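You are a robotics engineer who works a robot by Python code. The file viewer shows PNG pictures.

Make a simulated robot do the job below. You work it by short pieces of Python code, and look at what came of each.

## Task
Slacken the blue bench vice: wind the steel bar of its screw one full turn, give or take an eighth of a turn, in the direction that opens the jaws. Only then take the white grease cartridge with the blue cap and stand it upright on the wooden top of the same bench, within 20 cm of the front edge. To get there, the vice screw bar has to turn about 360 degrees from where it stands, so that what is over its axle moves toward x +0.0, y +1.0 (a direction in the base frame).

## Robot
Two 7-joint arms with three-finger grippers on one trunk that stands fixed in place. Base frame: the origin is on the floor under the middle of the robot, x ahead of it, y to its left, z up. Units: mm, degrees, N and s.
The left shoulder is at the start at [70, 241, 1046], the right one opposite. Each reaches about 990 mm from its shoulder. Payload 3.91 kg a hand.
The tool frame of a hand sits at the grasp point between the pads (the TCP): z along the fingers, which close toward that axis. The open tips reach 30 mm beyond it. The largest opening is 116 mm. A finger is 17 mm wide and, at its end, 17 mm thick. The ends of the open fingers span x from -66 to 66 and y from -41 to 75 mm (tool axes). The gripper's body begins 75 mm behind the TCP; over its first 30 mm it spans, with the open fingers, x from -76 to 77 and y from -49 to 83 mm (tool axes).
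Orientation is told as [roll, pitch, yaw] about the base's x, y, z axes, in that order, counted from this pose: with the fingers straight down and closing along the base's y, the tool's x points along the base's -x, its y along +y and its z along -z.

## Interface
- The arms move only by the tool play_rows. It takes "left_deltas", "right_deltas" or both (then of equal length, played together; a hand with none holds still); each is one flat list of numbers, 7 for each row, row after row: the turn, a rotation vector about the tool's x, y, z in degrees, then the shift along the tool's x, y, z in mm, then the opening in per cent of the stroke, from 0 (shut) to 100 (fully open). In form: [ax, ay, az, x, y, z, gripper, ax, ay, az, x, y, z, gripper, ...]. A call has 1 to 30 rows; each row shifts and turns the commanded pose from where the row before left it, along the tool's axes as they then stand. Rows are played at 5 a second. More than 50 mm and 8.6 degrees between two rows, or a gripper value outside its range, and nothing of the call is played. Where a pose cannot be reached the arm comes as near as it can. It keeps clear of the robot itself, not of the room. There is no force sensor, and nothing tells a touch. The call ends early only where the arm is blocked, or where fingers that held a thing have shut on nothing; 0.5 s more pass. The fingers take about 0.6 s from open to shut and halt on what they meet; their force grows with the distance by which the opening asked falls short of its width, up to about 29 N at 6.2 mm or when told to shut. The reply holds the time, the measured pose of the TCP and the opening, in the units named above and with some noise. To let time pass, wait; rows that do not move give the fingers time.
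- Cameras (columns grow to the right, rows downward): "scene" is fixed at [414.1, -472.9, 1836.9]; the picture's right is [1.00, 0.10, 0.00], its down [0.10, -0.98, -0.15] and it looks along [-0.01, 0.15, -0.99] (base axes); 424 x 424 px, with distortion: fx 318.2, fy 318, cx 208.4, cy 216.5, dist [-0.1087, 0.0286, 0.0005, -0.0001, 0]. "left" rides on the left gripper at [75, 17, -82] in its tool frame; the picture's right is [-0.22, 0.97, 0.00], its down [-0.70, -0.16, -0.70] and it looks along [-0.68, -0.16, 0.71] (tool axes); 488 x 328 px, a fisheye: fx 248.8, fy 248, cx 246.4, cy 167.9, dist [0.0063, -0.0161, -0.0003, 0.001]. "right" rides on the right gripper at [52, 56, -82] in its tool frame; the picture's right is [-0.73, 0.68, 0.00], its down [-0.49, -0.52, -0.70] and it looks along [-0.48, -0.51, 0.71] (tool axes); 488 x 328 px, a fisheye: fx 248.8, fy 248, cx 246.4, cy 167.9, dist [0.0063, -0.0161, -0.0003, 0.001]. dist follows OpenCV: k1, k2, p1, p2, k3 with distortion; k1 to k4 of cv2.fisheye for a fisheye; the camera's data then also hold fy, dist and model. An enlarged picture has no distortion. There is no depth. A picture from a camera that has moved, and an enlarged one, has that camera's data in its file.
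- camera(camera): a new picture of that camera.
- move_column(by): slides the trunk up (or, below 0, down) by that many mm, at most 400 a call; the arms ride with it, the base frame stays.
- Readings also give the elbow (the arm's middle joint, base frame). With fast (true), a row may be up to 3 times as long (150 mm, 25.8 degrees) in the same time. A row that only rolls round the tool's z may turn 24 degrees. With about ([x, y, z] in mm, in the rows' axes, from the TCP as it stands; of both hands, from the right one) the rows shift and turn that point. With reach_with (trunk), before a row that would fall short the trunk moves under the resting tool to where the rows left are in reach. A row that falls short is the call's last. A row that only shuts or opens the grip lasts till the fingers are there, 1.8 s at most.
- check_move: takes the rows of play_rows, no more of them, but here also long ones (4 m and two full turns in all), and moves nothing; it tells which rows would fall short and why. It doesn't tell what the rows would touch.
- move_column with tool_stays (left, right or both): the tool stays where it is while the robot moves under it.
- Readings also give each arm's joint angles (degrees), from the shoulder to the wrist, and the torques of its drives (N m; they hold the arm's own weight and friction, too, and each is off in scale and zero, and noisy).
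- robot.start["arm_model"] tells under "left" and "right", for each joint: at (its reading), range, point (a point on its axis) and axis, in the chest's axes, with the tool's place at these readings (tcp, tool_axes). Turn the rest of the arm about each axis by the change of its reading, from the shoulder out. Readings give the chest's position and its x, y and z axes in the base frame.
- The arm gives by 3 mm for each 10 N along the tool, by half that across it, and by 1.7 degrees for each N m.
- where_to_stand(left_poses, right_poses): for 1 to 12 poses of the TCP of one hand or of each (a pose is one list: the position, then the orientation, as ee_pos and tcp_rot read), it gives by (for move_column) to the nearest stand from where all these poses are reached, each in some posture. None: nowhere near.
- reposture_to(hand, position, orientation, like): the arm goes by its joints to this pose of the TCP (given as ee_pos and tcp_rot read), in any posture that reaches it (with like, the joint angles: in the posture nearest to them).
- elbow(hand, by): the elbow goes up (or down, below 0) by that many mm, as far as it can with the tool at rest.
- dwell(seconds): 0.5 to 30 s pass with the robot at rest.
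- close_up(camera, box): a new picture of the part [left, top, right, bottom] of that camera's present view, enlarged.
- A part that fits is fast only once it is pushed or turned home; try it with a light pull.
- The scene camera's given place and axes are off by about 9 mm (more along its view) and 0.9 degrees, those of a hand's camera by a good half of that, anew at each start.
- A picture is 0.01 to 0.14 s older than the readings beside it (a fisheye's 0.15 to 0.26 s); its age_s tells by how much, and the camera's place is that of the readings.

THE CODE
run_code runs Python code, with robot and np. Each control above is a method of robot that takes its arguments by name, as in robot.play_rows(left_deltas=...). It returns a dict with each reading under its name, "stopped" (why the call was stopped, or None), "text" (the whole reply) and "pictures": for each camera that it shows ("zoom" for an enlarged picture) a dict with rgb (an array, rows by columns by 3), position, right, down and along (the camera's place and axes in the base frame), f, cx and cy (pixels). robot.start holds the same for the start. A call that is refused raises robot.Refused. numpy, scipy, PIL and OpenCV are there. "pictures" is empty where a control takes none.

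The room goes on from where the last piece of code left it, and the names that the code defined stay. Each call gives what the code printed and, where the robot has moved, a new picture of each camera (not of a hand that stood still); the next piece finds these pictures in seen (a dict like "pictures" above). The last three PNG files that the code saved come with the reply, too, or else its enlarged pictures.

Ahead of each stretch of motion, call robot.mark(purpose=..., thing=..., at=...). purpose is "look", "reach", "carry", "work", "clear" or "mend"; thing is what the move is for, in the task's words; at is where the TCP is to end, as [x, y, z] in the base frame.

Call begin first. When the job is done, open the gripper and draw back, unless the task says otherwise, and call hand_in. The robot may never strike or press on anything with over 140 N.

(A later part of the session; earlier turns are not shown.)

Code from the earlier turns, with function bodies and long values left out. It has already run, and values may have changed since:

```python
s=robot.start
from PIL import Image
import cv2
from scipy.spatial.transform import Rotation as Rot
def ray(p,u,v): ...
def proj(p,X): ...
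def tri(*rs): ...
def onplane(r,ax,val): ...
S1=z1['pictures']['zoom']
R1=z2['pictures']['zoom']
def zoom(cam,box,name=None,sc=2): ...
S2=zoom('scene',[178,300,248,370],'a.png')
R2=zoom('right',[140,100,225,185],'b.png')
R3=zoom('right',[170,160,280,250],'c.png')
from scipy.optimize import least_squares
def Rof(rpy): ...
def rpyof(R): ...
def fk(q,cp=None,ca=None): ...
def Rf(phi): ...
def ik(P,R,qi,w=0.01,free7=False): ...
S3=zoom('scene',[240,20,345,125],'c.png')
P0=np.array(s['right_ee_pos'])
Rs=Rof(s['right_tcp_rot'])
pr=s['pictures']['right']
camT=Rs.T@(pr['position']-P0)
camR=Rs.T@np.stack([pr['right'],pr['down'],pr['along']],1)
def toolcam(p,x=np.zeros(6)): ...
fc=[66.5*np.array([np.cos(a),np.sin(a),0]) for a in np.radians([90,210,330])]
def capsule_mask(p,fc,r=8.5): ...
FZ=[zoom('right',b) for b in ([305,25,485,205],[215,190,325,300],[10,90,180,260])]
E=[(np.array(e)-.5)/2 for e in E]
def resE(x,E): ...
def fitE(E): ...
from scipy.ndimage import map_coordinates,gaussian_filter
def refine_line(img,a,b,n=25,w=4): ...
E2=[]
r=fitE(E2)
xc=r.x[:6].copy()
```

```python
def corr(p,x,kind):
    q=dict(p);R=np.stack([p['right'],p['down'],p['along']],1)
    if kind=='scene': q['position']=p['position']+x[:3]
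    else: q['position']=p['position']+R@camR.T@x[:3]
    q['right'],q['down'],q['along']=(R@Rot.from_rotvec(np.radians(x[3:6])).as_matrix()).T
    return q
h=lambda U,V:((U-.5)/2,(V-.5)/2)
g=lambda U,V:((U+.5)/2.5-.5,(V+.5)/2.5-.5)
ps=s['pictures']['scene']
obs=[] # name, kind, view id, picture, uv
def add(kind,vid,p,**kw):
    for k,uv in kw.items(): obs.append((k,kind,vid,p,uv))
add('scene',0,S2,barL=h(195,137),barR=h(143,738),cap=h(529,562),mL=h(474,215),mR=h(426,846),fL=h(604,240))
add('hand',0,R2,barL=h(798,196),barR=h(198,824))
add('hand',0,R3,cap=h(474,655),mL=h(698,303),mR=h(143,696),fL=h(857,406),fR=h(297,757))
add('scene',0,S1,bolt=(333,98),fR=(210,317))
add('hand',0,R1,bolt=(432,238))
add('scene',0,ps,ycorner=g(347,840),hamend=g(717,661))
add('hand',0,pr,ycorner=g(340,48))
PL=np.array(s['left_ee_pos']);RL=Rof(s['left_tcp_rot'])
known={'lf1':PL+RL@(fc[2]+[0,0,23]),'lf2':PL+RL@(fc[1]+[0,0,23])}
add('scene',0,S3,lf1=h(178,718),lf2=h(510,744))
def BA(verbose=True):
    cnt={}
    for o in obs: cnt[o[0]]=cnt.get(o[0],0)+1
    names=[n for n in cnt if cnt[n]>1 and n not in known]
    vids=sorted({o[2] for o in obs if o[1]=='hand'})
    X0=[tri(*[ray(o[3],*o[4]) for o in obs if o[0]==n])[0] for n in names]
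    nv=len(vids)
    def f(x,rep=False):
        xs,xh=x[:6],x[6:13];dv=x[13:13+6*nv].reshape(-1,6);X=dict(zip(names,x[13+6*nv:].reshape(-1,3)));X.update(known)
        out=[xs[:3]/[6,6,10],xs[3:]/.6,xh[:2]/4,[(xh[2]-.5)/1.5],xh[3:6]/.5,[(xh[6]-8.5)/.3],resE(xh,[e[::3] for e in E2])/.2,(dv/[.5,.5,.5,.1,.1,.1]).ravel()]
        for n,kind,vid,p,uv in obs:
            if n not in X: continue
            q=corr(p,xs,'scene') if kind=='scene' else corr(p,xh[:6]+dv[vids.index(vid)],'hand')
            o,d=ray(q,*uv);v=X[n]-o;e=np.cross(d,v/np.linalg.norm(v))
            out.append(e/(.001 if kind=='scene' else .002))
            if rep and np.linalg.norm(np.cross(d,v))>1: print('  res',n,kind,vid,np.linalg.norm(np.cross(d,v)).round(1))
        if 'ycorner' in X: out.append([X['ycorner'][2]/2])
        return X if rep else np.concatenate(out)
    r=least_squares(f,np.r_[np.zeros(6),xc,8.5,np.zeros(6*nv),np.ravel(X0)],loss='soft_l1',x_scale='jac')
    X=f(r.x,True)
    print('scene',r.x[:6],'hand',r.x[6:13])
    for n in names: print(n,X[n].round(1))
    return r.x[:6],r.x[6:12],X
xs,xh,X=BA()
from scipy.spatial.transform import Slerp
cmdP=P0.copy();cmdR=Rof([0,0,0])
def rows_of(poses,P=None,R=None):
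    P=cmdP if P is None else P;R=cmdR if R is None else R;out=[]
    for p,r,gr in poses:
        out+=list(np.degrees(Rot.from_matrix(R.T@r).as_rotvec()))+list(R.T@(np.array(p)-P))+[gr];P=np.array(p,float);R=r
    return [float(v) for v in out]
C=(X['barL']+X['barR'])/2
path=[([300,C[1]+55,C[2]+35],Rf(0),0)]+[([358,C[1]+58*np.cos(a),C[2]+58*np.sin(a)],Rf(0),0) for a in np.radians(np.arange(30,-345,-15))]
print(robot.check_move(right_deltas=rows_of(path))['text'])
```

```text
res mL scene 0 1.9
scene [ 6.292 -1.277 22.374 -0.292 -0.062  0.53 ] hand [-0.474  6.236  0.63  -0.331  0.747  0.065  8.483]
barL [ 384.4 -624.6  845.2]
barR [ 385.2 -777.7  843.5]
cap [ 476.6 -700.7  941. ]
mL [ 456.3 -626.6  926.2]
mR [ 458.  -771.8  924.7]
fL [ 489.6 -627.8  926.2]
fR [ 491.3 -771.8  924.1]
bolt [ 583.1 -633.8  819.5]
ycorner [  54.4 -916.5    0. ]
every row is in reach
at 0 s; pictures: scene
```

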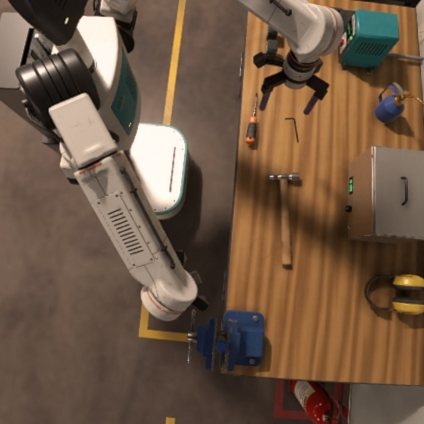

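```python
def ease(n,a=.25):
    t=np.linspace(0,1,201);v=np.minimum(1,np.minimum(t,1-t)/a+.05);c=np.r_[0,np.cumsum((v[1:]+v[:-1])/2)];c/=c[-1]
    return np.interp(np.arange(1,n+1)/n,t,c)
def slerp(Ra,Rb,t): return Ra@Rot.from_rotvec(Rot.from_matrix(Ra.T@Rb).as_rotvec()*t).as_matrix()
def play(poses,**kw):
    global cmdP,cmdR,last
    last=robot.play_rows(right_deltas=rows_of(poses),**kw)
    cmdP,cmdR=np.array(poses[-1][0],float),poses[-1][1]
    print('stopped:',last['stopped']);print('\n'.join(l for l in last['text'].split('\n') if not l.startswith('left_j') and not l.startswith('left_el')))
    print('err',np.array(last['right_ee_pos'])-cmdP,np.degrees(Rot.from_matrix(Rof(last['right_tcp_rot'])@cmdR.T).as_rotvec()))
    return last
goal=np.array([300,-648,895.])
path=[(cmdP+(goal-cmdP)*t,slerp(cmdR,Rf(0),t),0) for t in ease(15,.2)]
c=robot.check_move(right_deltas=rows_of(path));print(c['text'])
if 'every row is in reach' in c['text']:
    robot.mark(purpose='reach',thing='steel bar of the vice screw',at=goal.tolist())
    play(path)
```

```text
every row is in reach
stopped: None
t: 4.0
left_ee_pos: [579.3, -34.0, 1126.7]
left_tcp_rot: [0.0, 0.1, 0.2]
left_width: 115.8
right_ee_pos: [299.2, -647.9, 897.4]
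right_tcp_rot: [-3.3, -89.8, 3.1]
right_width: 8.4
right_joint angles: [170.0, 46.7, -85.9, 121.2, 134.4, -118.5, -128.0]
right_joint torques: [2.85, -21.52, -1.23, -3.47, -0.07, -0.75, 0.15]
right_elbow: [111.8, -533.3, 1272.2]
right joints allow a turn about the tool's z of: [300.0, -60.0]
trunk travel left (down, up): [-583.0, 257.0]
chest position: [2.9, -2.2, 1046.9]
chest axes: [[1.0, 0.0, -0.0024], [0.0, 1.0, 0.0024], [0.0024, -0.0024, 1.0]]
err [-0.8  0.1  2.4] [-0.011  0.2   -0.2  ]
at 4 s; pictures: scene, right
```

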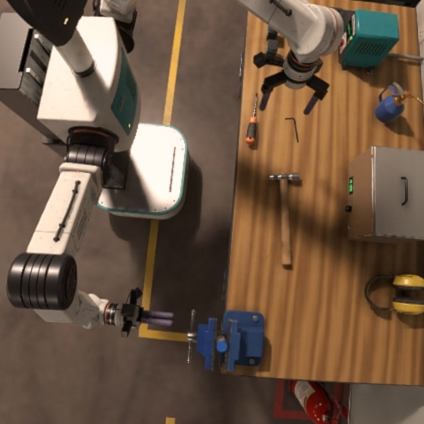

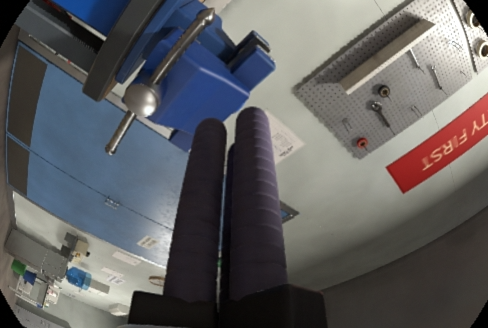

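```python
P1=np.array(last['right_ee_pos']);Rr1=Rof(last['right_tcp_rot']);pr1=seen['right']
S4=zoom('scene',[150,290,240,380],'a.png')
R4=zoom('right',[95,65,195,165],'b.png')
R5=zoom('right',[165,0,285,120],'c.png')
print(R4['position'],R5['position'],pr1['position'])
```

```text
[ 217.6 -591.1  845.9] [ 217.6 -591.1  845.9] [ 217.5 -590.9  846.1]
at 7 s; pictures: a.png, b.png, c.png
```

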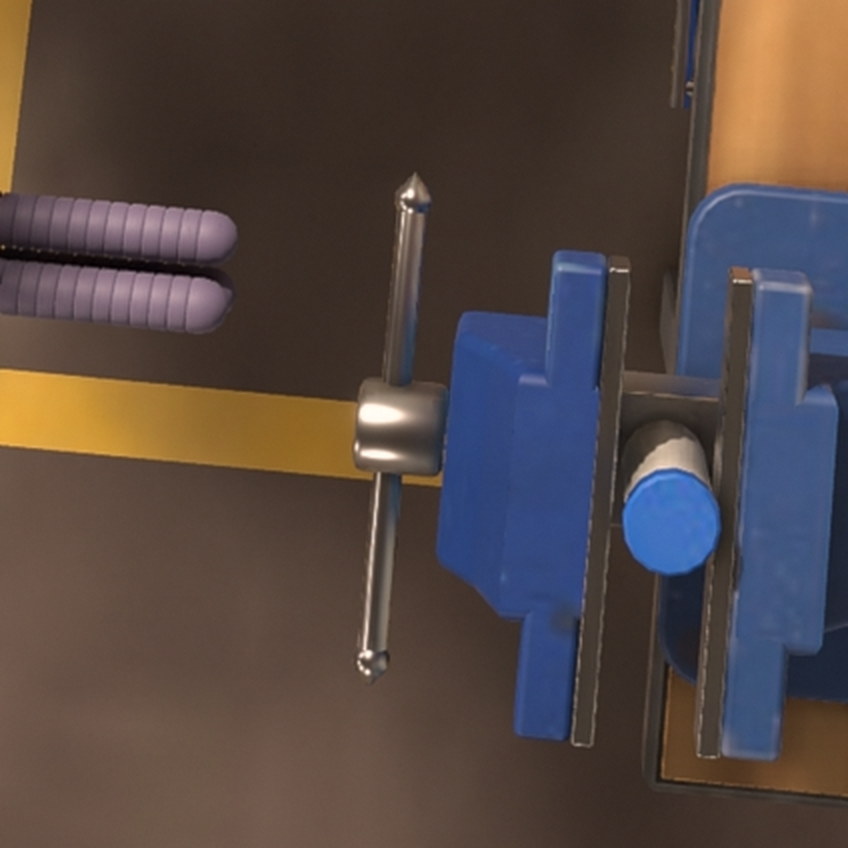

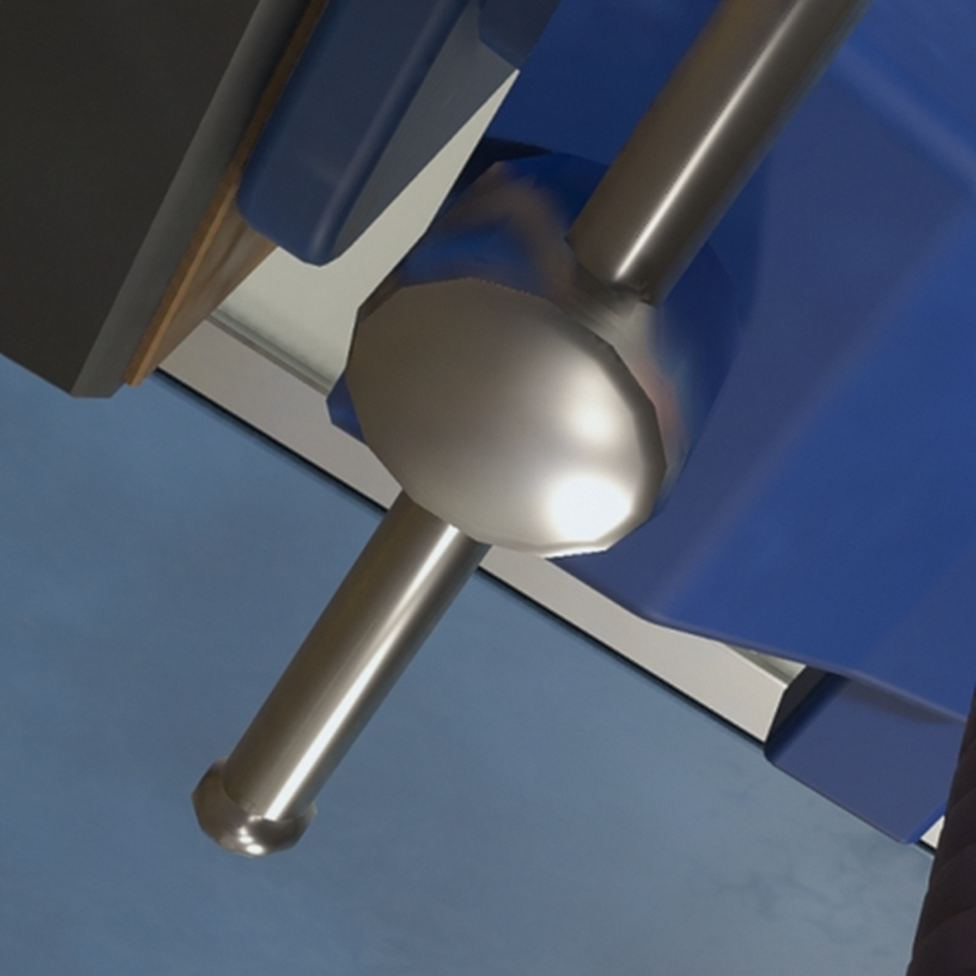

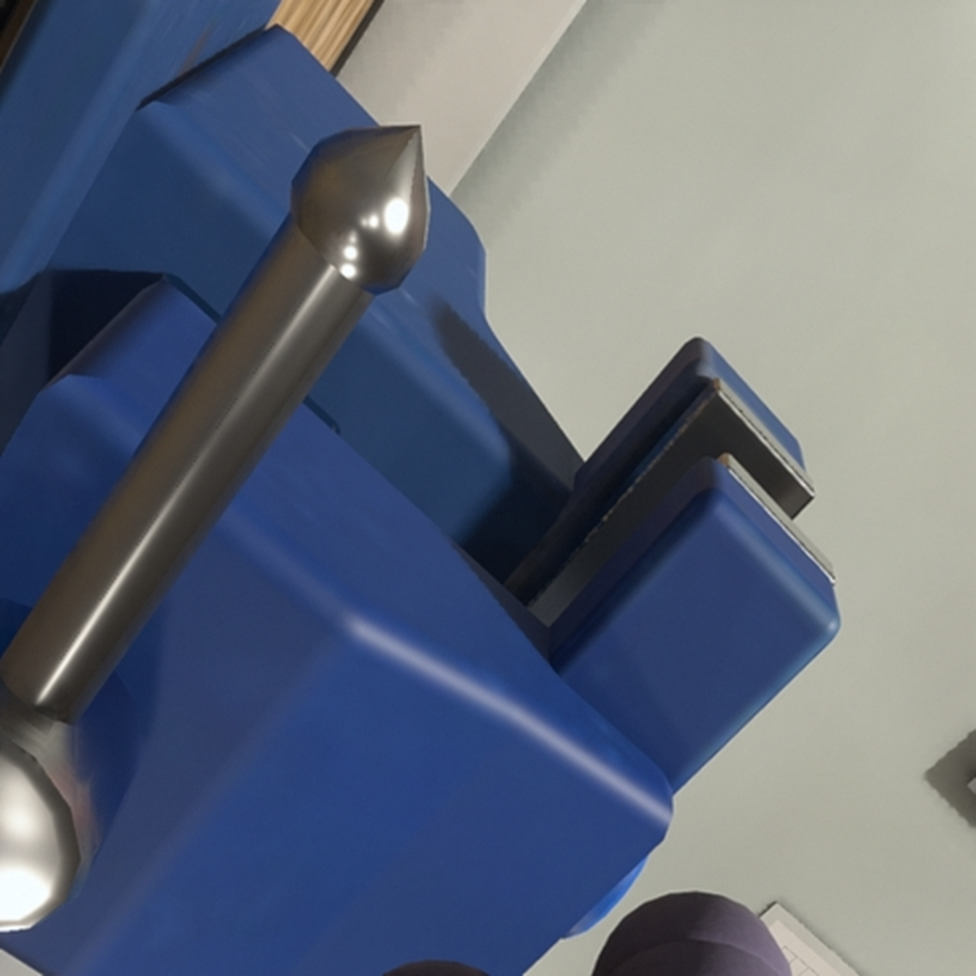

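```python
obs=[o for o in obs if not (o[0] in('mL','fL') and o[1]=='scene')]
add('scene',0,S4,tipL=h(415,172),mL=h(630,270),fL=h(732,281),hub=h(354,425),bcorner=h(660,780),rf0=h(238,238),rf1=h(233,303),shL=h(459,333),shR=h(437,560))
add('hand',0,R2,tipL=h(843,149),hub=h(396,502),shL=h(720,585),shR=h(421,862),botL=h(750,407))
add('hand',1,R4,barR=h(254,803),hub=h(507,418),bcorner=h(138,384),shR=h(650,622))
add('hand',1,R5,barL=h(361,209),tipL=h(419,126),mL=h(834,570),fL=h(813,498),shL=h(352,622),botL=h(55,380))
k=(4.2+8.5)/66.5
known['rf0']=P1+Rr1@(fc[0]*k+[0,0,30]);known['rf1']=P1+Rr1@(fc[1]*k+[0,0,30])
print(known)
xs,xh,X=BA()
C=(X['barL']+X['barR'])/2;print(C,X['barL']-X['barR'])
```

```text
{'lf1': array([ 521.726,  -67.291, 1103.658]), 'lf2': array([ 636.907,  -66.889, 1103.658]), 'rf0': array([ 329.244, -635.305,  897.293]), 'rf1': array([ 329.216, -654.353,  908.295])}
  res ycorner hand 0 1.3
  res hub scene 0 2.2
  res bcorner scene 0 1.0
  res rf1 scene 0 2.5
scene [ 6.976 -1.558 22.39  -0.251 -0.132  0.578] hand [-0.511  6.242 -0.731 -0.305  0.717  0.025  8.482]
barL [ 383.7 -624.   846.8]
barR [ 384.1 -776.1  846.7]
cap [ 475.7 -700.1  942.6]
mR [ 457.  -771.   926.3]
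mL [ 456.6 -628.3  926.3]
fL [ 489.9 -628.9  926.2]
fR [ 490.3 -771.1  925.7]
bolt [ 581.8 -633.4  821.2]
ycorner [  52.2 -915.9    0.1]
tipL [ 383.7 -615.3  846.9]
hub [ 372.8 -699.8  846.5]
bcorner [ 487.1 -818.5  800.9]
shL [ 403.9 -663.5  870.6]
shR [ 403.1 -735.2  871. ]
botL [ 404.  -664.5  831.5]
[ 383.882 -700.035  846.714] [ -0.377 152.164   0.074]
at 7 s; pictures: none, as the robot has not moved
```

```python
cmdP=P1.copy()
RC=58.;a0=24.7
def crank(a,pitch=4.): return np.array([366-pitch*max(0,a0-a)/360,C[1]+RC*np.cos(np.radians(a)),C[2]+RC*np.sin(np.radians(a))])
st=crank(38)
app=[(cmdP+(st-cmdP)*np.array([t,t,t*t]),Rf(0),0) for t in ease(5,.3)]
angs=[32,26,20,13,5]+list(np.arange(-5,-96,-10))
wk=[(crank(a),Rf(0),0) for a in angs]
print(robot.check_move(right_deltas=rows_of(app+wk))['text'])
robot.mark(purpose='reach',thing='steel bar of the vice screw',at=st.tolist())
play(app)
if last['stopped'] is None and np.linalg.norm(np.array(last['right_ee_pos'])-st)<3:
    robot.mark(purpose='work',thing='steel bar of the vice screw',at=wk[-1][0].tolist())
    play(wk)
S5=zoom('scene',[150,290,240,380],'a.png')
```

```text
every row is in reach
stopped: None
t: 10.2
left_ee_pos: [579.3, -34.1, 1126.7]
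left_tcp_rot: [0.0, 0.1, 0.2]
left_width: 115.8
right_ee_pos: [366.7, -654.5, 882.7]
right_tcp_rot: [60.9, -90.0, -60.9]
right_width: 8.4
right_joint angles: [158.7, 47.1, -71.7, 118.0, 142.7, -116.4, -128.0]
right_joint torques: [5.54, -21.07, -1.6, -2.8, -0.03, -0.57, 0.19]
right_elbow: [162.0, -536.2, 1253.3]
right joints allow a turn about the tool's z of: [300.0, -60.0]
trunk travel left (down, up): [-583.0, 257.0]
chest position: [3.3, -2.4, 1047.4]
chest axes: [[1.0, 0.0, -0.0028], [0.0, 1.0, 0.0026], [0.0028, -0.0026, 1.0]]
err [ 0.7   -0.17   0.278] [ 0.  0. -0.]
stopped: None
t: 13.8
left_ee_pos: [579.1, -34.2, 1127.8]
left_tcp_rot: [0.0, 0.1, 0.2]
left_width: 115.8
right_ee_pos: [363.9, -706.2, 787.5]
right_tcp_rot: [46.7, -89.9, -46.6]
right_width: 8.4
right_joint angles: [151.7, 63.4, -64.7, 101.1, 139.4, -113.5, -129.7]
right_joint torques: [4.78, -23.25, -0.75, -3.12, 0.05, -0.62, 0.2]
right_elbow: [147.6, -586.4, 1163.2]
right joints allow a turn about the tool's z of: [300.0, -60.0]
trunk travel left (down, up): [-583.0, 257.0]
chest position: [3.3, -2.7, 1046.9]
chest axes: [[1.0, -0.0001, -0.0027], [0.0001, 1.0, 0.0028], [0.0027, -0.0028, 1.0]]
err [-0.77  -1.11  -1.435] [0.073 0.069 0.1  ]
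at 14 s; pictures: scene, right, a.png
```

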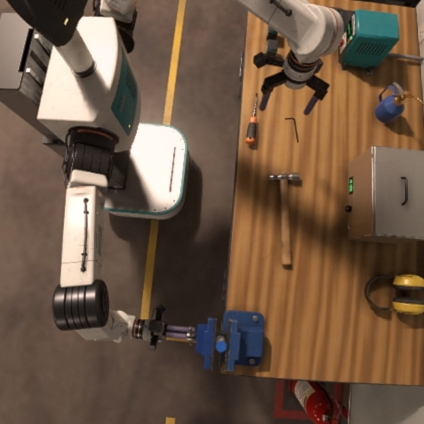

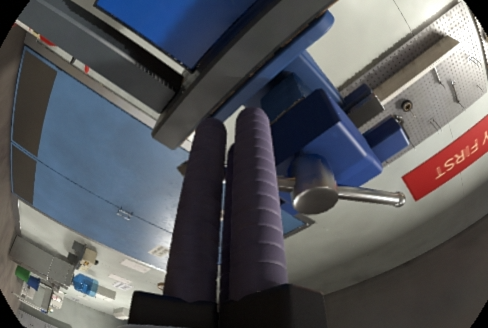

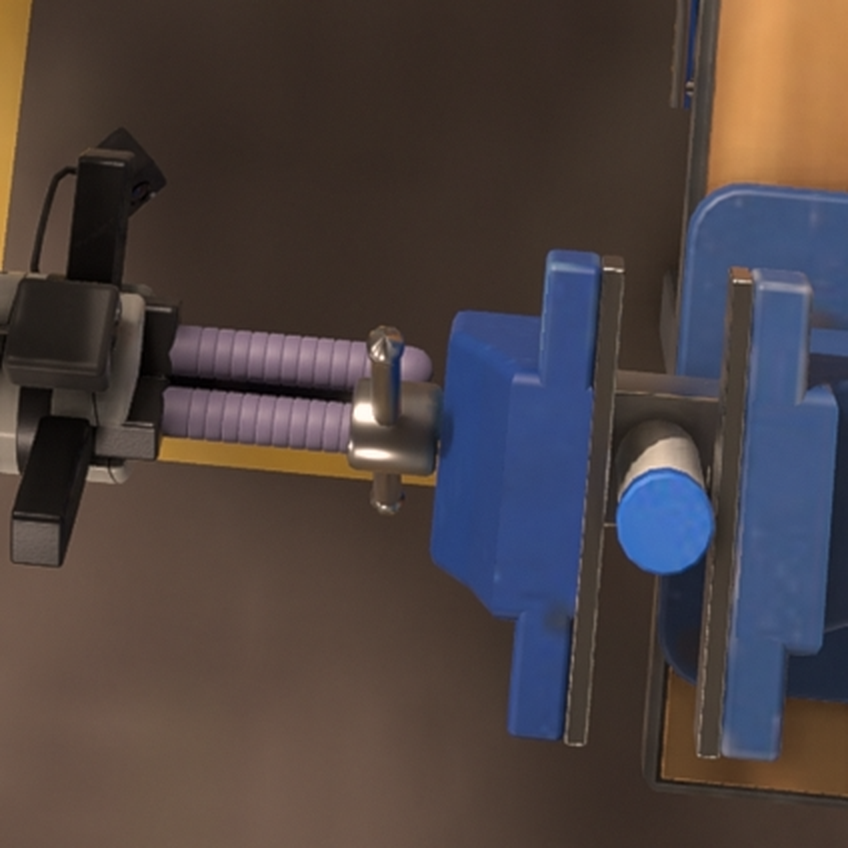

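```python
aend=a0-360+1
wk=[(crank(-95+(aend+95)*t,6.),Rf(0),0) for t in ease(22,.15)]
robot.mark(purpose='work',thing='steel bar of the vice screw',at=wk[-1][0].tolist())
play(wk)
S6=zoom('scene',[160,290,250,380],'a.png')
R6=zoom('right',[110,60,330,280],'b.png')
```

```text
stopped: None
t: 18.7
left_ee_pos: [579.0, -33.7, 1127.7]
left_tcp_rot: [0.0, 0.1, 0.2]
left_width: 115.8
right_ee_pos: [358.9, -647.7, 870.6]
right_tcp_rot: [130.3, -89.9, -130.3]
right_width: 8.4
right_joint angles: [157.8, 48.5, -71.6, 118.6, 143.3, -118.0, -129.1]
right_joint torques: [5.06, -20.75, -0.87, -3.13, -0.32, -0.48, 0.22]
right_elbow: [164.8, -536.6, 1248.0]
right joints allow a turn about the tool's z of: [300.0, -60.0]
trunk travel left (down, up): [-583.0, 257.0]
chest position: [2.4, -2.2, 1045.3]
chest axes: [[1.0, 0.0002, -0.0026], [-0.0002, 1.0, 0.0025], [0.0026, -0.0025, 1.0]]
err [-1.117  0.072 -1.266] [ 0.076 -0.065  0.   ]
at 19 s; pictures: scene, right, a.png, b.png
```

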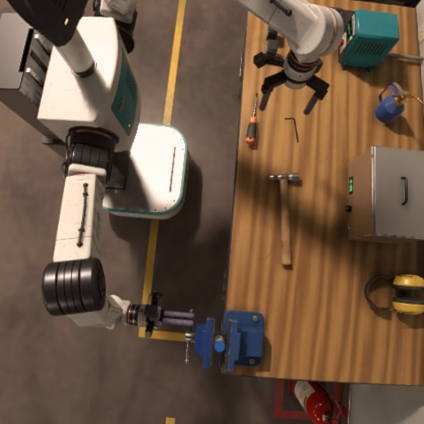

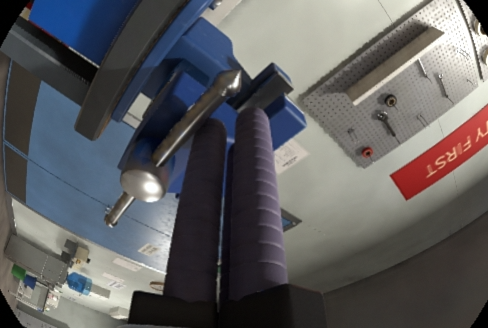

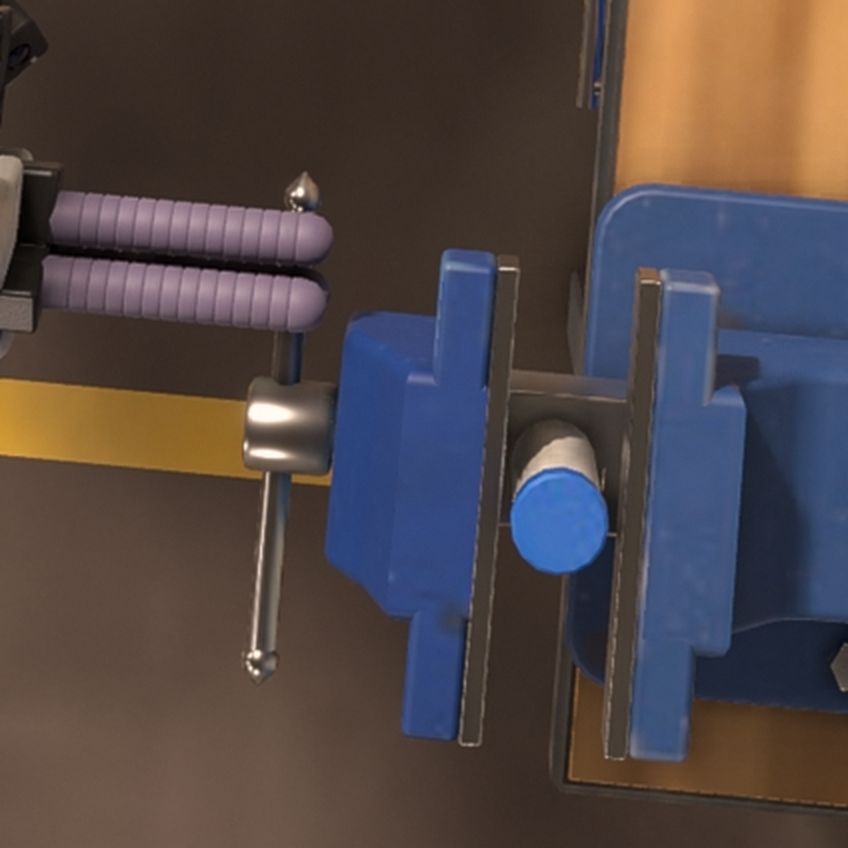

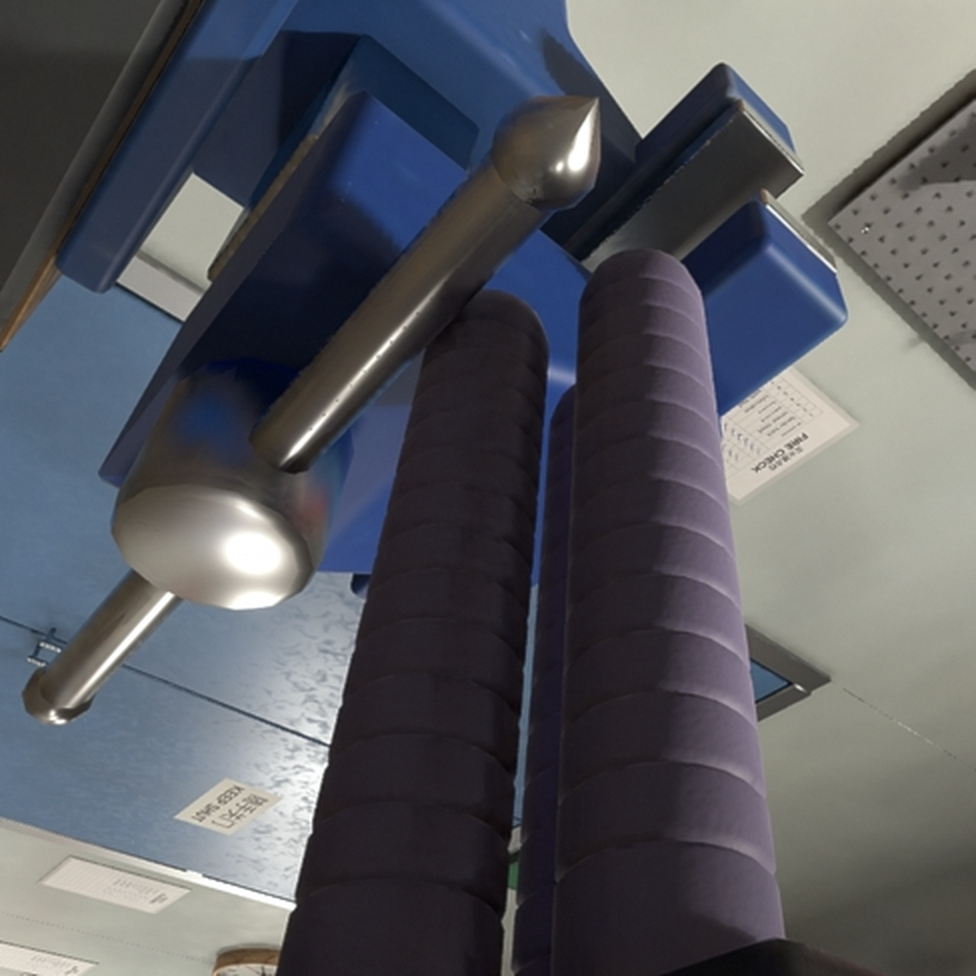

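```python
P2=np.array(last['right_ee_pos']);Rr2=Rof(last['right_tcp_rot'])
obs=[o for o in obs if not (o[0] in('rf1','hub') and o[1]=='scene')]
add('hand',2,R6,fL=h(802,174),mL2=h(836,266),tipL2=h(598,97),barL2=h(547,154),barR2=h(59,695),bcorner=h(1,350),fLb=h(740,109))
add('hand',1,R5,fLb=h(717,388))
add('hand',0,R3,fLb=h(845,291))
add('scene',0,S6,mL2=h(519,270),tipL2=h(305,171),barL2=h(303,197),barR2=h(261,662),rf2=h(333,238))
known['rf2']=P2+Rr2@(fc[0]*k+[0,0,30])
xs,xh,X=BA()
d=X['barL2']-X['barR2'];print('bar angle',np.degrees(np.arctan2(d[2],d[1])))
def capmask(z,seed):
    hsv=cv2.cvtColor(z['rgb'],cv2.COLOR_RGB2HSV);m=((hsv[...,0]>98)&(hsv[...,0]<120)&(hsv[...,1]>110)).astype(np.uint8)
    n,l=cv2.connectedComponents(m);return l==l[int(seed[1]),int(seed[0])]
for z,seed in((S4,h(671,520)),(S6,h(559,520))):
    q=corr(z,xs,'scene');m=capmask(z,seed);v,u=np.nonzero(m)
    W=np.array([onplane(ray(q,a,b),2,X['cap'][2]-1.5) for a,b in zip(u,v)]);print('cap',W.min(0),W.max(0),W.mean(0))
q=corr(S6,xs,'scene')
for n,uv,zz in(('mj',h(497,520),926),('fj',h(620,520),926),('slideL',h(560,394),870),('slideR',h(506,524),870),('base',h(560,420),870)): print(n,onplane(ray(q,*uv),2,zz))
q=corr(ps,xs,'scene')
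for n,uv in(('hamend',g(717,661)),('edge1',g(572,700)),('edge2',g(592,400)),('vicebase',g(610,778)),('free',g(635,705))): print(n,onplane(ray(q,*uv),2,802))
```

```text
res ycorner hand 0 1.3
  res bcorner scene 0 1.8
  res rf0 scene 0 1.1
  res barR2 scene 0 1.1
  res rf2 scene 0 2.2
scene [ 7.139 -1.364 22.216 -0.254 -0.142  0.584] hand [-0.483  6.225 -0.308 -0.306  0.724  0.007  8.485]
barL [ 383.7 -623.8  846.5]
barR [ 384.2 -775.8  846.4]
cap [ 475.7 -700.   942.2]
mR [ 457.1 -770.9  925.9]
mL [ 456.7 -628.2  925.8]
fL [ 490.1 -628.8  925.7]
fR [ 490.4 -771.   925.3]
bolt [ 581.9 -633.3  820.7]
ycorner [  52.2 -915.8    0.1]
tipL [ 383.7 -615.2  846.6]
bcorner [ 487.8 -818.   800.6]
shL [ 404.  -663.3  870.2]
shR [ 403.3 -734.9  870.7]
hub [ 373.2 -699.6  846.2]
botL [ 404.  -664.3  831.2]
mL2 [ 450.9 -628.9  928.1]
tipL2 [ 377.7 -615.3  846. ]
barL2 [ 377.8 -624.1  846.2]
barR2 [ 377.2 -775.9  847.8]
fLb [ 490.3 -628.7  902.3]
bar angle -0.6125883390178283
cap [ 459.96  -715.846  940.664] [ 490.549 -683.876  940.664] [ 475.338 -699.622  940.664]
cap [ 453.499 -714.356  940.664] [ 485.389 -683.634  940.664] [ 469.694 -699.77   940.664]
mj [ 450.635 -704.088  926.   ]
fj [ 488.783 -700.698  926.   ]
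slideL [ 469.844 -676.341  870.   ]
slideR [ 455.465 -718.87   870.   ]
base [ 470.522 -684.574  870.   ]
hamend [ 674.697 -451.951  802.   ]
edge1 [ 487.035 -518.542  802.   ]
edge2 [ 482.752 -108.549  802.   ]
vicebase [ 544.455 -614.592  802.   ]
free [ 569.979 -518.111  802.   ]
at 19 s; pictures: none, as the robot has not moved
```

```python
def bez(pts,t):
    pts=[np.array(p,float) for p in pts]
    while len(pts)>1: pts=[a+(b-a)*t for a,b in zip(pts,pts[1:])]
    return pts[0]
Rd=Rof([0,0,0]);cap=np.array([469.8,-699.8,942.2])
tip0=cmdP+30*cmdR[:,2]
ctl=[tip0,tip0+[-12,0,95],[430,-692,1005],[cap[0],cap[1],968]]
path=[]
for t in ease(16,.2):
    R=slerp(cmdR,Rd,np.clip((t-.04)/.96,0,1));T=bez(ctl,t)
    path.append((T-30*R[:,2],R,0 if t<.3 else 45));print(T.round(),end=' ')
c=robot.check_move(right_deltas=rows_of(path+[([cap[0],cap[1],958],Rd,45),([cap[0],cap[1],1040],Rd,45),([570,-520,1000],Rd,45),([570,-520,888],Rd,45)]));print(c['text'])
if 'every row is in reach' in c['text']:
    robot.mark(purpose='reach',thing='white grease cartridge with the blue cap',at=path[-1][0].tolist())
    play(path)
    R7=zoom('right',[170,20,320,170],'a.png')
```

```text
[ 389. -648.  876.] [ 389. -648.  887.] [ 388. -650.  903.] [ 390. -652.  921.] [ 393. -656.  936.] [ 397. -660.  950.] [ 403. -665.  961.] [ 410. -671.  969.] [ 418. -676.  976.] [ 427. -682.  980.] [ 436. -687.  982.] [ 446. -692.  981.] [ 455. -696.  978.] [ 463. -698.  973.] [ 468. -699.  970.] [ 470. -700.  968.] every row is in reach
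stopped: None
t: 24.9
left_ee_pos: [578.9, -33.9, 1128.0]
left_tcp_rot: [0.0, 0.0, 0.2]
left_width: 115.8
right_ee_pos: [469.6, -700.7, 995.7]
right_tcp_rot: [-0.1, 0.1, 0.1]
right_width: 52.2
right_joint angles: [121.1, 6.6, -82.9, 78.4, 90.7, -104.6, -49.2]
right_joint torques: [21.67, -8.42, -11.0, -6.16, -0.24, -0.01, 0.22]
right_elbow: [383.0, -316.1, 1230.0]
right joints allow a turn about the tool's z of: [220.0, -120.0]
trunk travel left (down, up): [-583.0, 257.0]
chest position: [3.1, -1.9, 1044.8]
chest axes: [[1.0, 0.0, -0.0039], [0.0, 1.0, 0.002], [0.0039, -0.002, 1.0]]
err [-0.2 -0.9 -2.3] [-0.1  0.1  0.1]
at 25 s; pictures: scene, right, a.png
```

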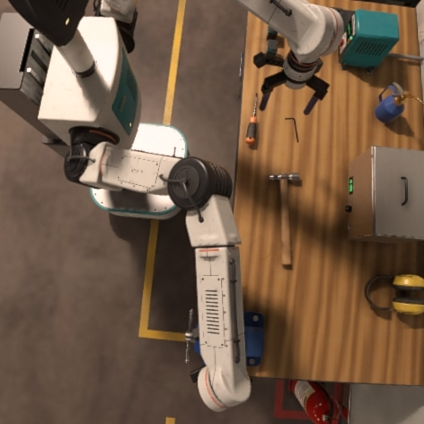

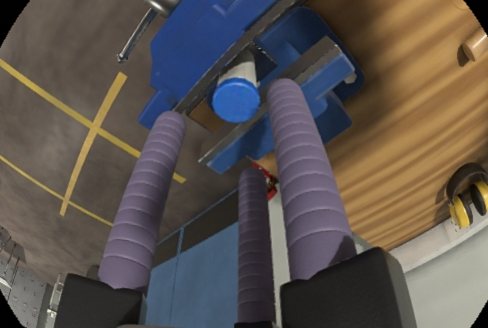

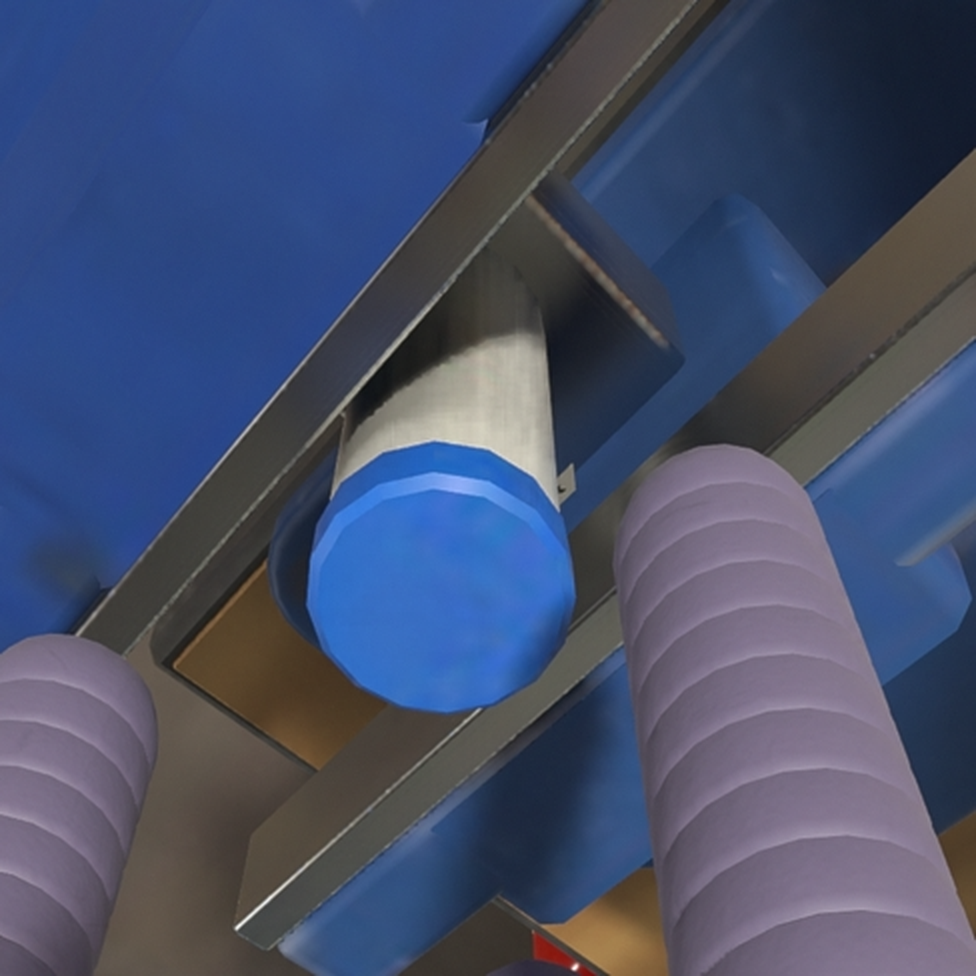

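```python
P3=np.array(last['right_ee_pos'])
add('hand',3,R7,fR=h(235,929),bcorner=h(173,665))
xs,xh,X=BA()
q=corr(R7,xh,'hand');print(R7['position'],P3)
im=np.array(Image.fromarray(R7['rgb']).resize((976,976),Image.LANCZOS))
def circ(im,q,c,r,col):
    a=np.linspace(0,2*np.pi,80);uv=proj(q,np.array(c)+np.stack([r*np.cos(a),r*np.sin(a),0*a],1))*2+.5
    cv2.polylines(im,[uv.round().astype(np.int32)],True,col,1)
circ(im,q,cap,14.3,(255,0,0));circ(im,q,cap-[0,0,1.5],15.6,(0,255,0));circ(im,q,[cap[0],cap[1],870],15.3,(255,255,0))
Image.fromarray(im).save('a.png')
print(tri(ray(q,*h(441,601)),(np.array([469.8,-699.8,2000]),np.array([0,0,-1.]))))
for uv in((130,652),(540,180)): print('mj',onplane(ray(q,*h(*uv)),0,450.9))
for uv in((235,929),(975,262)): print('fj',onplane(ray(q,*h(*uv)),0,490.2))
o,d1=ray(corr(S6,xs,'scene'),*h(515,392));_,d2=ray(corr(S6,xs,'scene'),*h(625,399));n=np.cross(d1,d2)
for uv in((533,205),(665,347)):
    oo,dd=ray(q,*h(*uv));print('slide edge',oo+dd*((o-oo)@n)/(dd@n))
```

```text
res ycorner hand 0 1.2
  res bcorner scene 0 1.6
  res barR2 scene 0 1.1
  res rf2 scene 0 2.0
scene [ 6.906 -1.387 22.39  -0.258 -0.133  0.602] hand [-0.449  6.221 -0.529 -0.329  0.741  0.016  8.487]
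barL [ 383.6 -623.9  846.6]
barR [ 384.  -775.9  846.5]
cap [ 475.5 -700.1  942.4]
mR [ 456.9 -771.   926.1]
mL [ 456.5 -628.3  926. ]
fL [ 489.9 -628.9  925.8]
fR [ 490.1 -771.1  925.4]
bolt [ 581.7 -633.4  821. ]
ycorner [  52.  -915.9    0.1]
tipL [ 383.5 -615.3  846.7]
bcorner [ 487.  -818.   800.8]
shL [ 403.8 -663.5  870.4]
shR [ 403.  -735.1  870.8]
hub [ 373.  -699.8  846.2]
botL [ 403.9 -664.4  831.3]
mL2 [ 450.7 -629.   928.3]
tipL2 [ 377.5 -615.4  846.1]
barL2 [ 377.7 -624.2  846.2]
barR2 [ 376.9 -776.1  847.9]
fLb [ 490.2 -628.8  902.5]
[ 417.9 -645.3 1078.7] [ 469.6 -700.7  995.7]
(array([ 469.5, -700. ,  941.3]), [0.4, 0.4])
mj [ 450.9   -740.732  924.742]
mj [ 450.9   -665.252  924.349]
fj [ 490.2   -772.281  924.205]
fj [ 490.2   -639.063  923.808]
slide edge [ 469.008 -681.695  846.096]
slide edge [ 528.415 -696.78   765.012]
at 25 s; pictures: a.png
```

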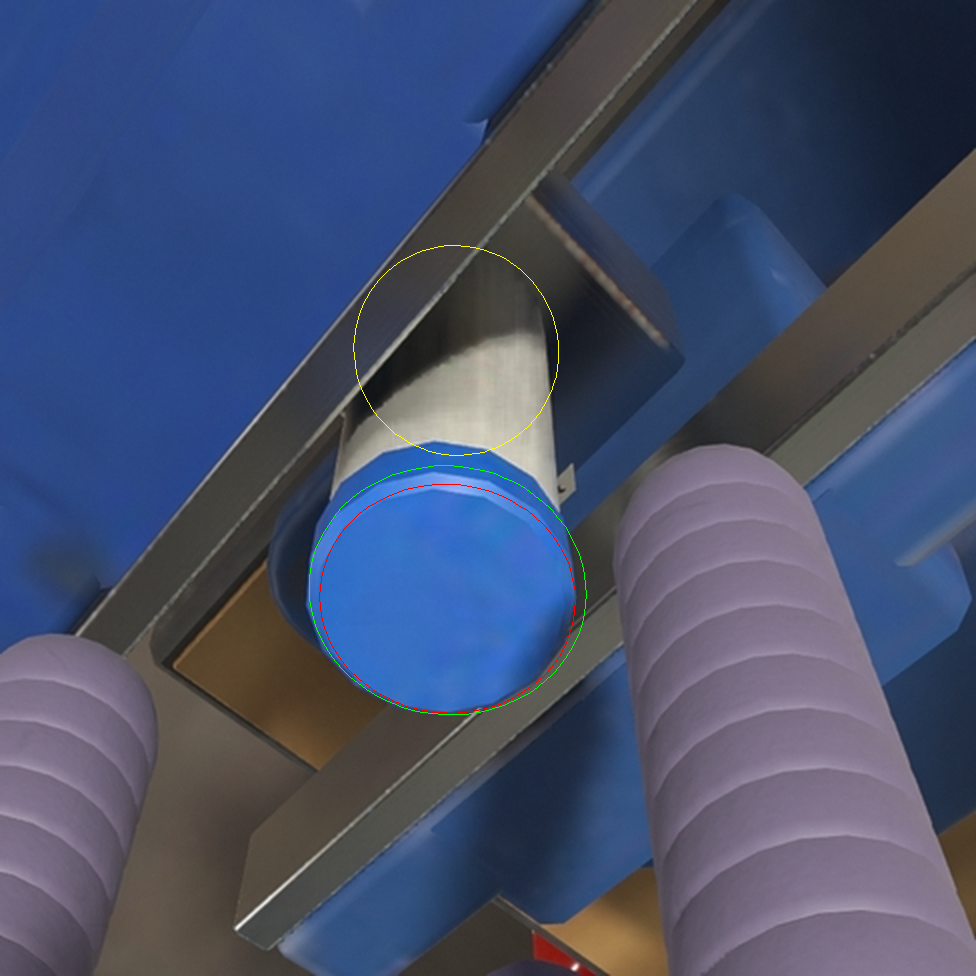

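```python
cmdP=P3.copy()
G=np.array([469.5,-700.1,957.3])
path=[(cmdP+(G-cmdP)*t,Rd,45) for t in (.25,.6,.85,1)]+[(G,Rd,20)]
robot.mark(purpose='reach',thing='white grease cartridge with the blue cap',at=G.tolist())
play(path)
R8=zoom('right',[170,50,320,200],'a.png')
```

```text
stopped: None
t: 27.4
left_ee_pos: [579.0, -33.8, 1127.8]
left_tcp_rot: [0.0, 0.1, 0.2]
left_width: 115.8
right_ee_pos: [471.0, -701.1, 958.3]
right_tcp_rot: [0.0, 0.1, 0.1]
right_width: 28.8
right_joint angles: [117.8, 6.6, -81.6, 80.4, 92.2, -101.5, -52.1]
right_joint torques: [20.99, -7.42, -11.29, -4.88, -0.29, 0.08, 0.11]
right_elbow: [392.4, -315.3, 1211.9]
right joints allow a turn about the tool's z of: [220.0, -120.0]
trunk travel left (down, up): [-583.0, 257.0]
chest position: [3.0, -1.8, 1044.8]
chest axes: [[1.0, 0.0, -0.0039], [0.0, 1.0, 0.0019], [0.0039, -0.0019, 1.0]]
err [ 1.5 -1.   1. ] [-0.   0.1  0.1]
at 27 s; pictures: scene, right, a.png
```

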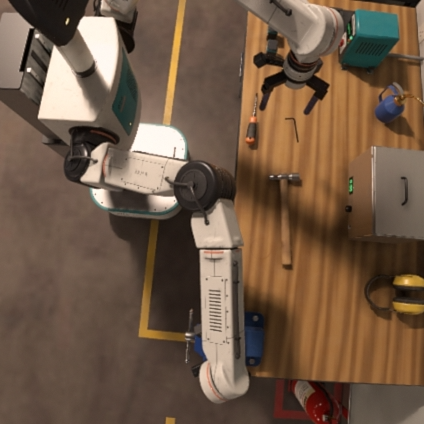

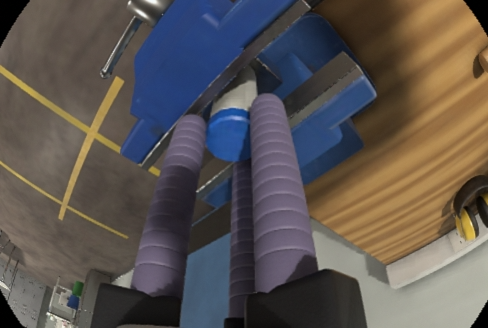

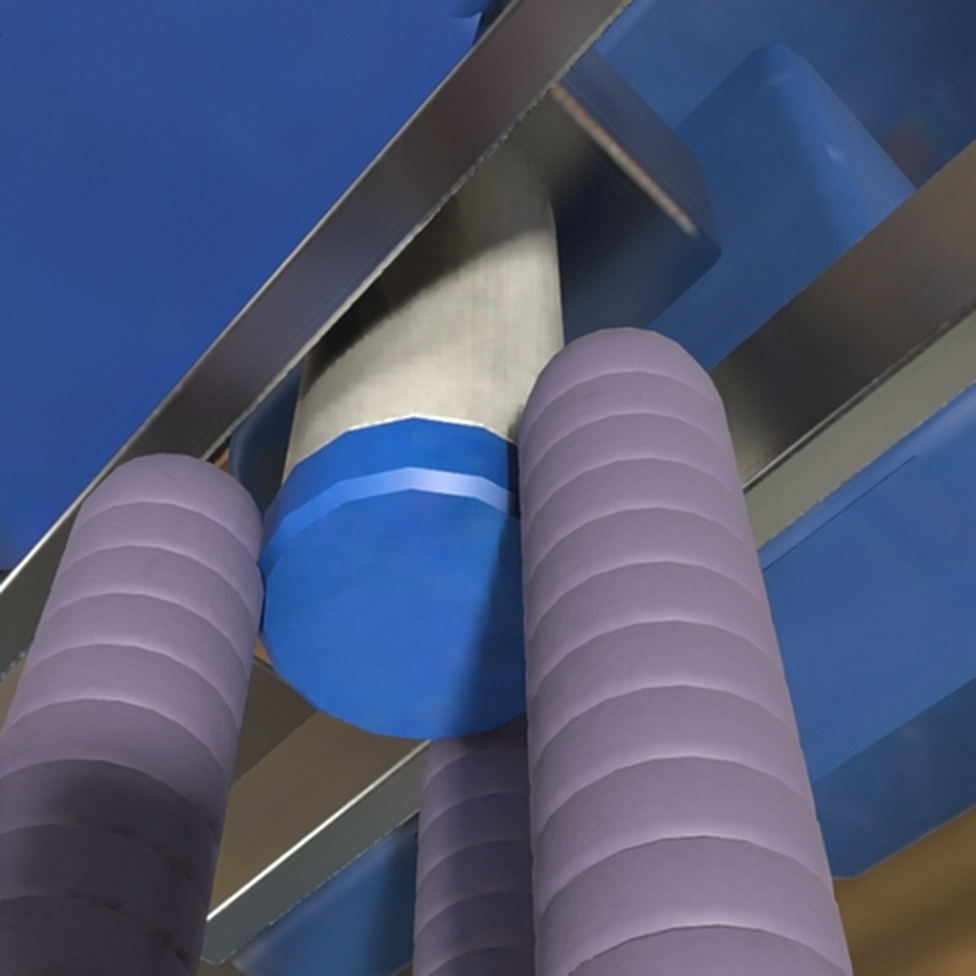

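```python
q=toolcam(R8,xh)
# axis of the cartridge in the tool frame from its two side edges
def axis_from_edges(q,e1,e2):
    ns=[]
    for e in (e1,e2):
        o,a=ray(q,*h(*e[0]));_,b=ray(q,*h(*e[1]));n=np.cross(a,b);ns.append(n/np.linalg.norm(n))
    ax=np.cross(*ns);ax/=np.linalg.norm(ax);return ax*np.sign(ax[2])
print('axis',axis_from_edges(q,[(304,360),(284,480)],[(553,208),(564,340)]))
place=np.array([572,-522.])
up=[(G+[0,0,dz],Rd,20) for dz in (4,13,27,45,64)]
A=G+[0,0,80]
ctl=[A,A+[0,0,40],[place[0]-5,place[1]-10,1100],[place[0],place[1],1010],[place[0],place[1],918]]
tt=np.linspace(0,1,200);B=np.array([bez(ctl,t) for t in tt]);L=np.r_[0,np.cumsum(np.linalg.norm(np.diff(B,axis=0),axis=1))]
w=np.array([0,17,20,24,28,30,30,30,30,30,28,24,18,12,6.]);w=np.cumsum(w)/w.sum()
path=up+[(bez(ctl,np.interp(u*L[-1],L,tt)),Rd,20) for u in w]
print([p[0].round().tolist() for p in path])
c=robot.check_move(right_deltas=rows_of(path));print(c['text'])
if 'every row is in reach' in c['text']:
    robot.mark(purpose='carry',thing='white grease cartridge with the blue cap',at=path[-1][0].tolist())
    play(path)
    R9=zoom('right',[170,40,310,180],'a.png')
```

```text
axis [0.009 0.009 1.   ]
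[[470.0, -700.0, 961.0], [470.0, -700.0, 970.0], [470.0, -700.0, 984.0], [470.0, -700.0, 1002.0], [470.0, -700.0, 1021.0], [470.0, -700.0, 1037.0], [474.0, -693.0, 1051.0], [482.0, -678.0, 1059.0], [494.0, -659.0, 1065.0], [507.0, -635.0, 1068.0], [521.0, -610.0, 1066.0], [535.0, -586.0, 1059.0], [548.0, -564.0, 1046.0], [559.0, -545.0, 1026.0], [566.0, -533.0, 1001.0], [570.0, -526.0, 976.0], [571.0, -523.0, 953.0], [572.0, -522.0, 935.0], [572.0, -522.0, 924.0], [572.0, -522.0, 918.0]]
every row is in reach
stopped: None
t: 31.7
left_ee_pos: [579.1, -33.9, 1127.8]
left_tcp_rot: [0.0, 0.1, 0.2]
left_width: 115.8
right_ee_pos: [572.2, -523.6, 918.1]
right_tcp_rot: [0.0, 0.1, 0.1]
right_width: 28.8
right_joint angles: [115.1, -15.9, -73.6, 90.6, 95.7, -97.9, -39.6]
right_joint torques: [25.06, -3.3, -12.71, -4.18, -0.15, 0.06, 0.11]
right_elbow: [406.7, -167.8, 1190.9]
right joints allow a turn about the tool's z of: [210.0, -130.0]
trunk travel left (down, up): [-583.0, 257.0]
chest position: [3.7, -0.6, 1044.9]
chest axes: [[1.0, 0.0, -0.0043], [0.0, 1.0, 0.0013], [0.0043, -0.0013, 1.0]]
err [ 0.2 -1.6  0.1] [-0.   0.1  0.1]
at 32 s; pictures: scene, right, a.png
```

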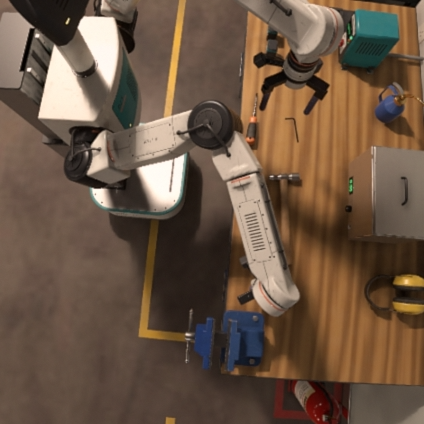

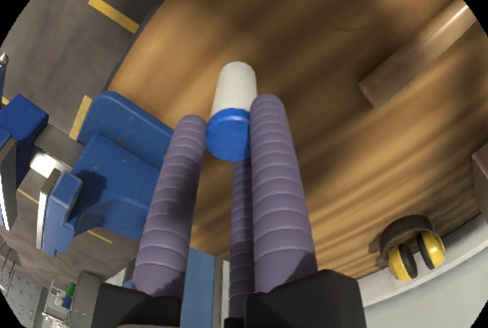

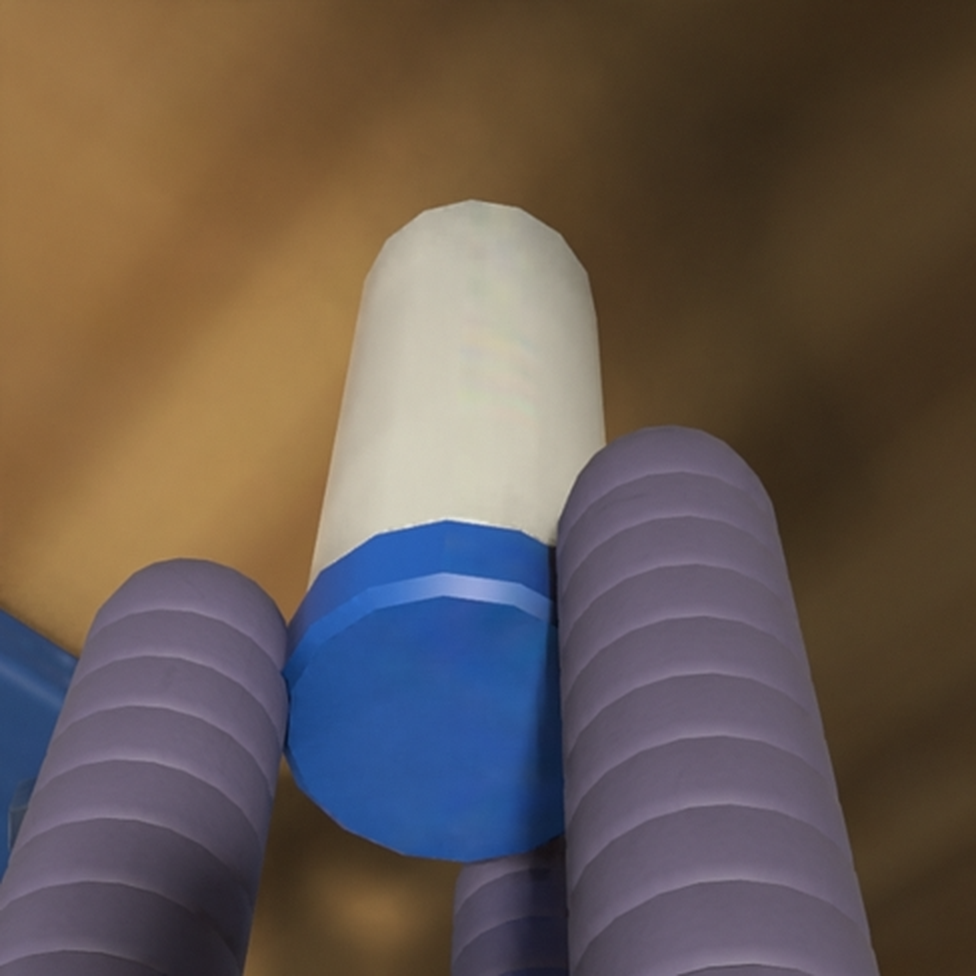

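```python
P4=np.array(last['right_ee_pos'])
q=toolcam(R9,xh)
side=np.r_[refine_line(R9['rgb'],h(360,300),h(313,565),10,2),refine_line(R9['rgb'],h(597,330),h(606,435),8,2)]
foot=[h(*p) for p in[(365,281),(386,240),(423,212),(471,199),(519,207),(560,233),(588,273)]]
top=[h(*p) for p in[(294,678),(327,639),(381,609),(445,596),(511,604)]]
rim=[h(*p) for p in[(304,795),(348,832),(406,856),(470,862),(528,850)]]
def f(x):
    c=np.array([x[0],x[1],19]);ax=np.array([x[2],x[3],1]);ax/=np.linalg.norm(ax);r=x[4];out=[x[0]/.3,x[1]/.3]
    for uv in side:
        o,d=ray(q,*uv);n=np.cross(d,ax);out.append((abs((c-o)@n)/np.linalg.norm(n)-r+.1)/.15)
    for uv in foot:
        o,d=ray(q,*uv);cc=c+ax*(x[5]-19);p=o+d*((cc-o)@ax)/(d@ax);out.append((np.linalg.norm(p-cc)-r)/.15)
    out+=[x[2]/.01,x[3]/.01]
    return out
r=least_squares(f,[0,0,0,0,15,88]);print(r.x,np.abs(r.fun).max())
r=least_squares(lambda y:f([y[0],y[1],0,0,y[2],y[3]]),[0,0,15,88]);print(r.x,np.abs(r.fun).max())
R10=zoom('right',[40,40,180,180],'a.png')
R11=zoom('right',[330,30,430,130],'b.png')
S7=zoom('scene',[210,290,280,360],'c.png')
```

```text
[ 0.506 -0.409 -0.007  0.    14.324 97.371] 1.6853478894663176
Traceback (most recent call last):
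  File "code18", line 16, in <module>
    r=least_squares(lambda y:f([y[0],y[1],0,0,y[2],y[3]]),[0,0,15,88]);print(r.x,np.abs(r.fun).max())
  File "code18", line 16, in <lambda>
    r=least_squares(lambda y:f([y[0],y[1],0,0,y[2],y[3]]),[0,0,15,88]);print(r.x,np.abs(r.fun).max())
                             ~^^^^^^^^^^^^^^^^^^^^^^^^^^^
  File "code18", line 8, in f
    c=np.array([x[0],x[1],19]);ax=np.array([x[2],x[3],1]);ax/=np.linalg.norm(ax);r=x[4];out=[x[0]/.3,x[1]/.3]
                                                          ^^^^^^^^^^^^^^^^^^^^^^
numpy._core._exceptions._UFuncOutputCastingError: Cannot cast ufunc 'divide' output from dtype('float64') to dtype('int64') with casting rule 'same_kind'
at 32 s; pictures: none, as the robot has not moved
```

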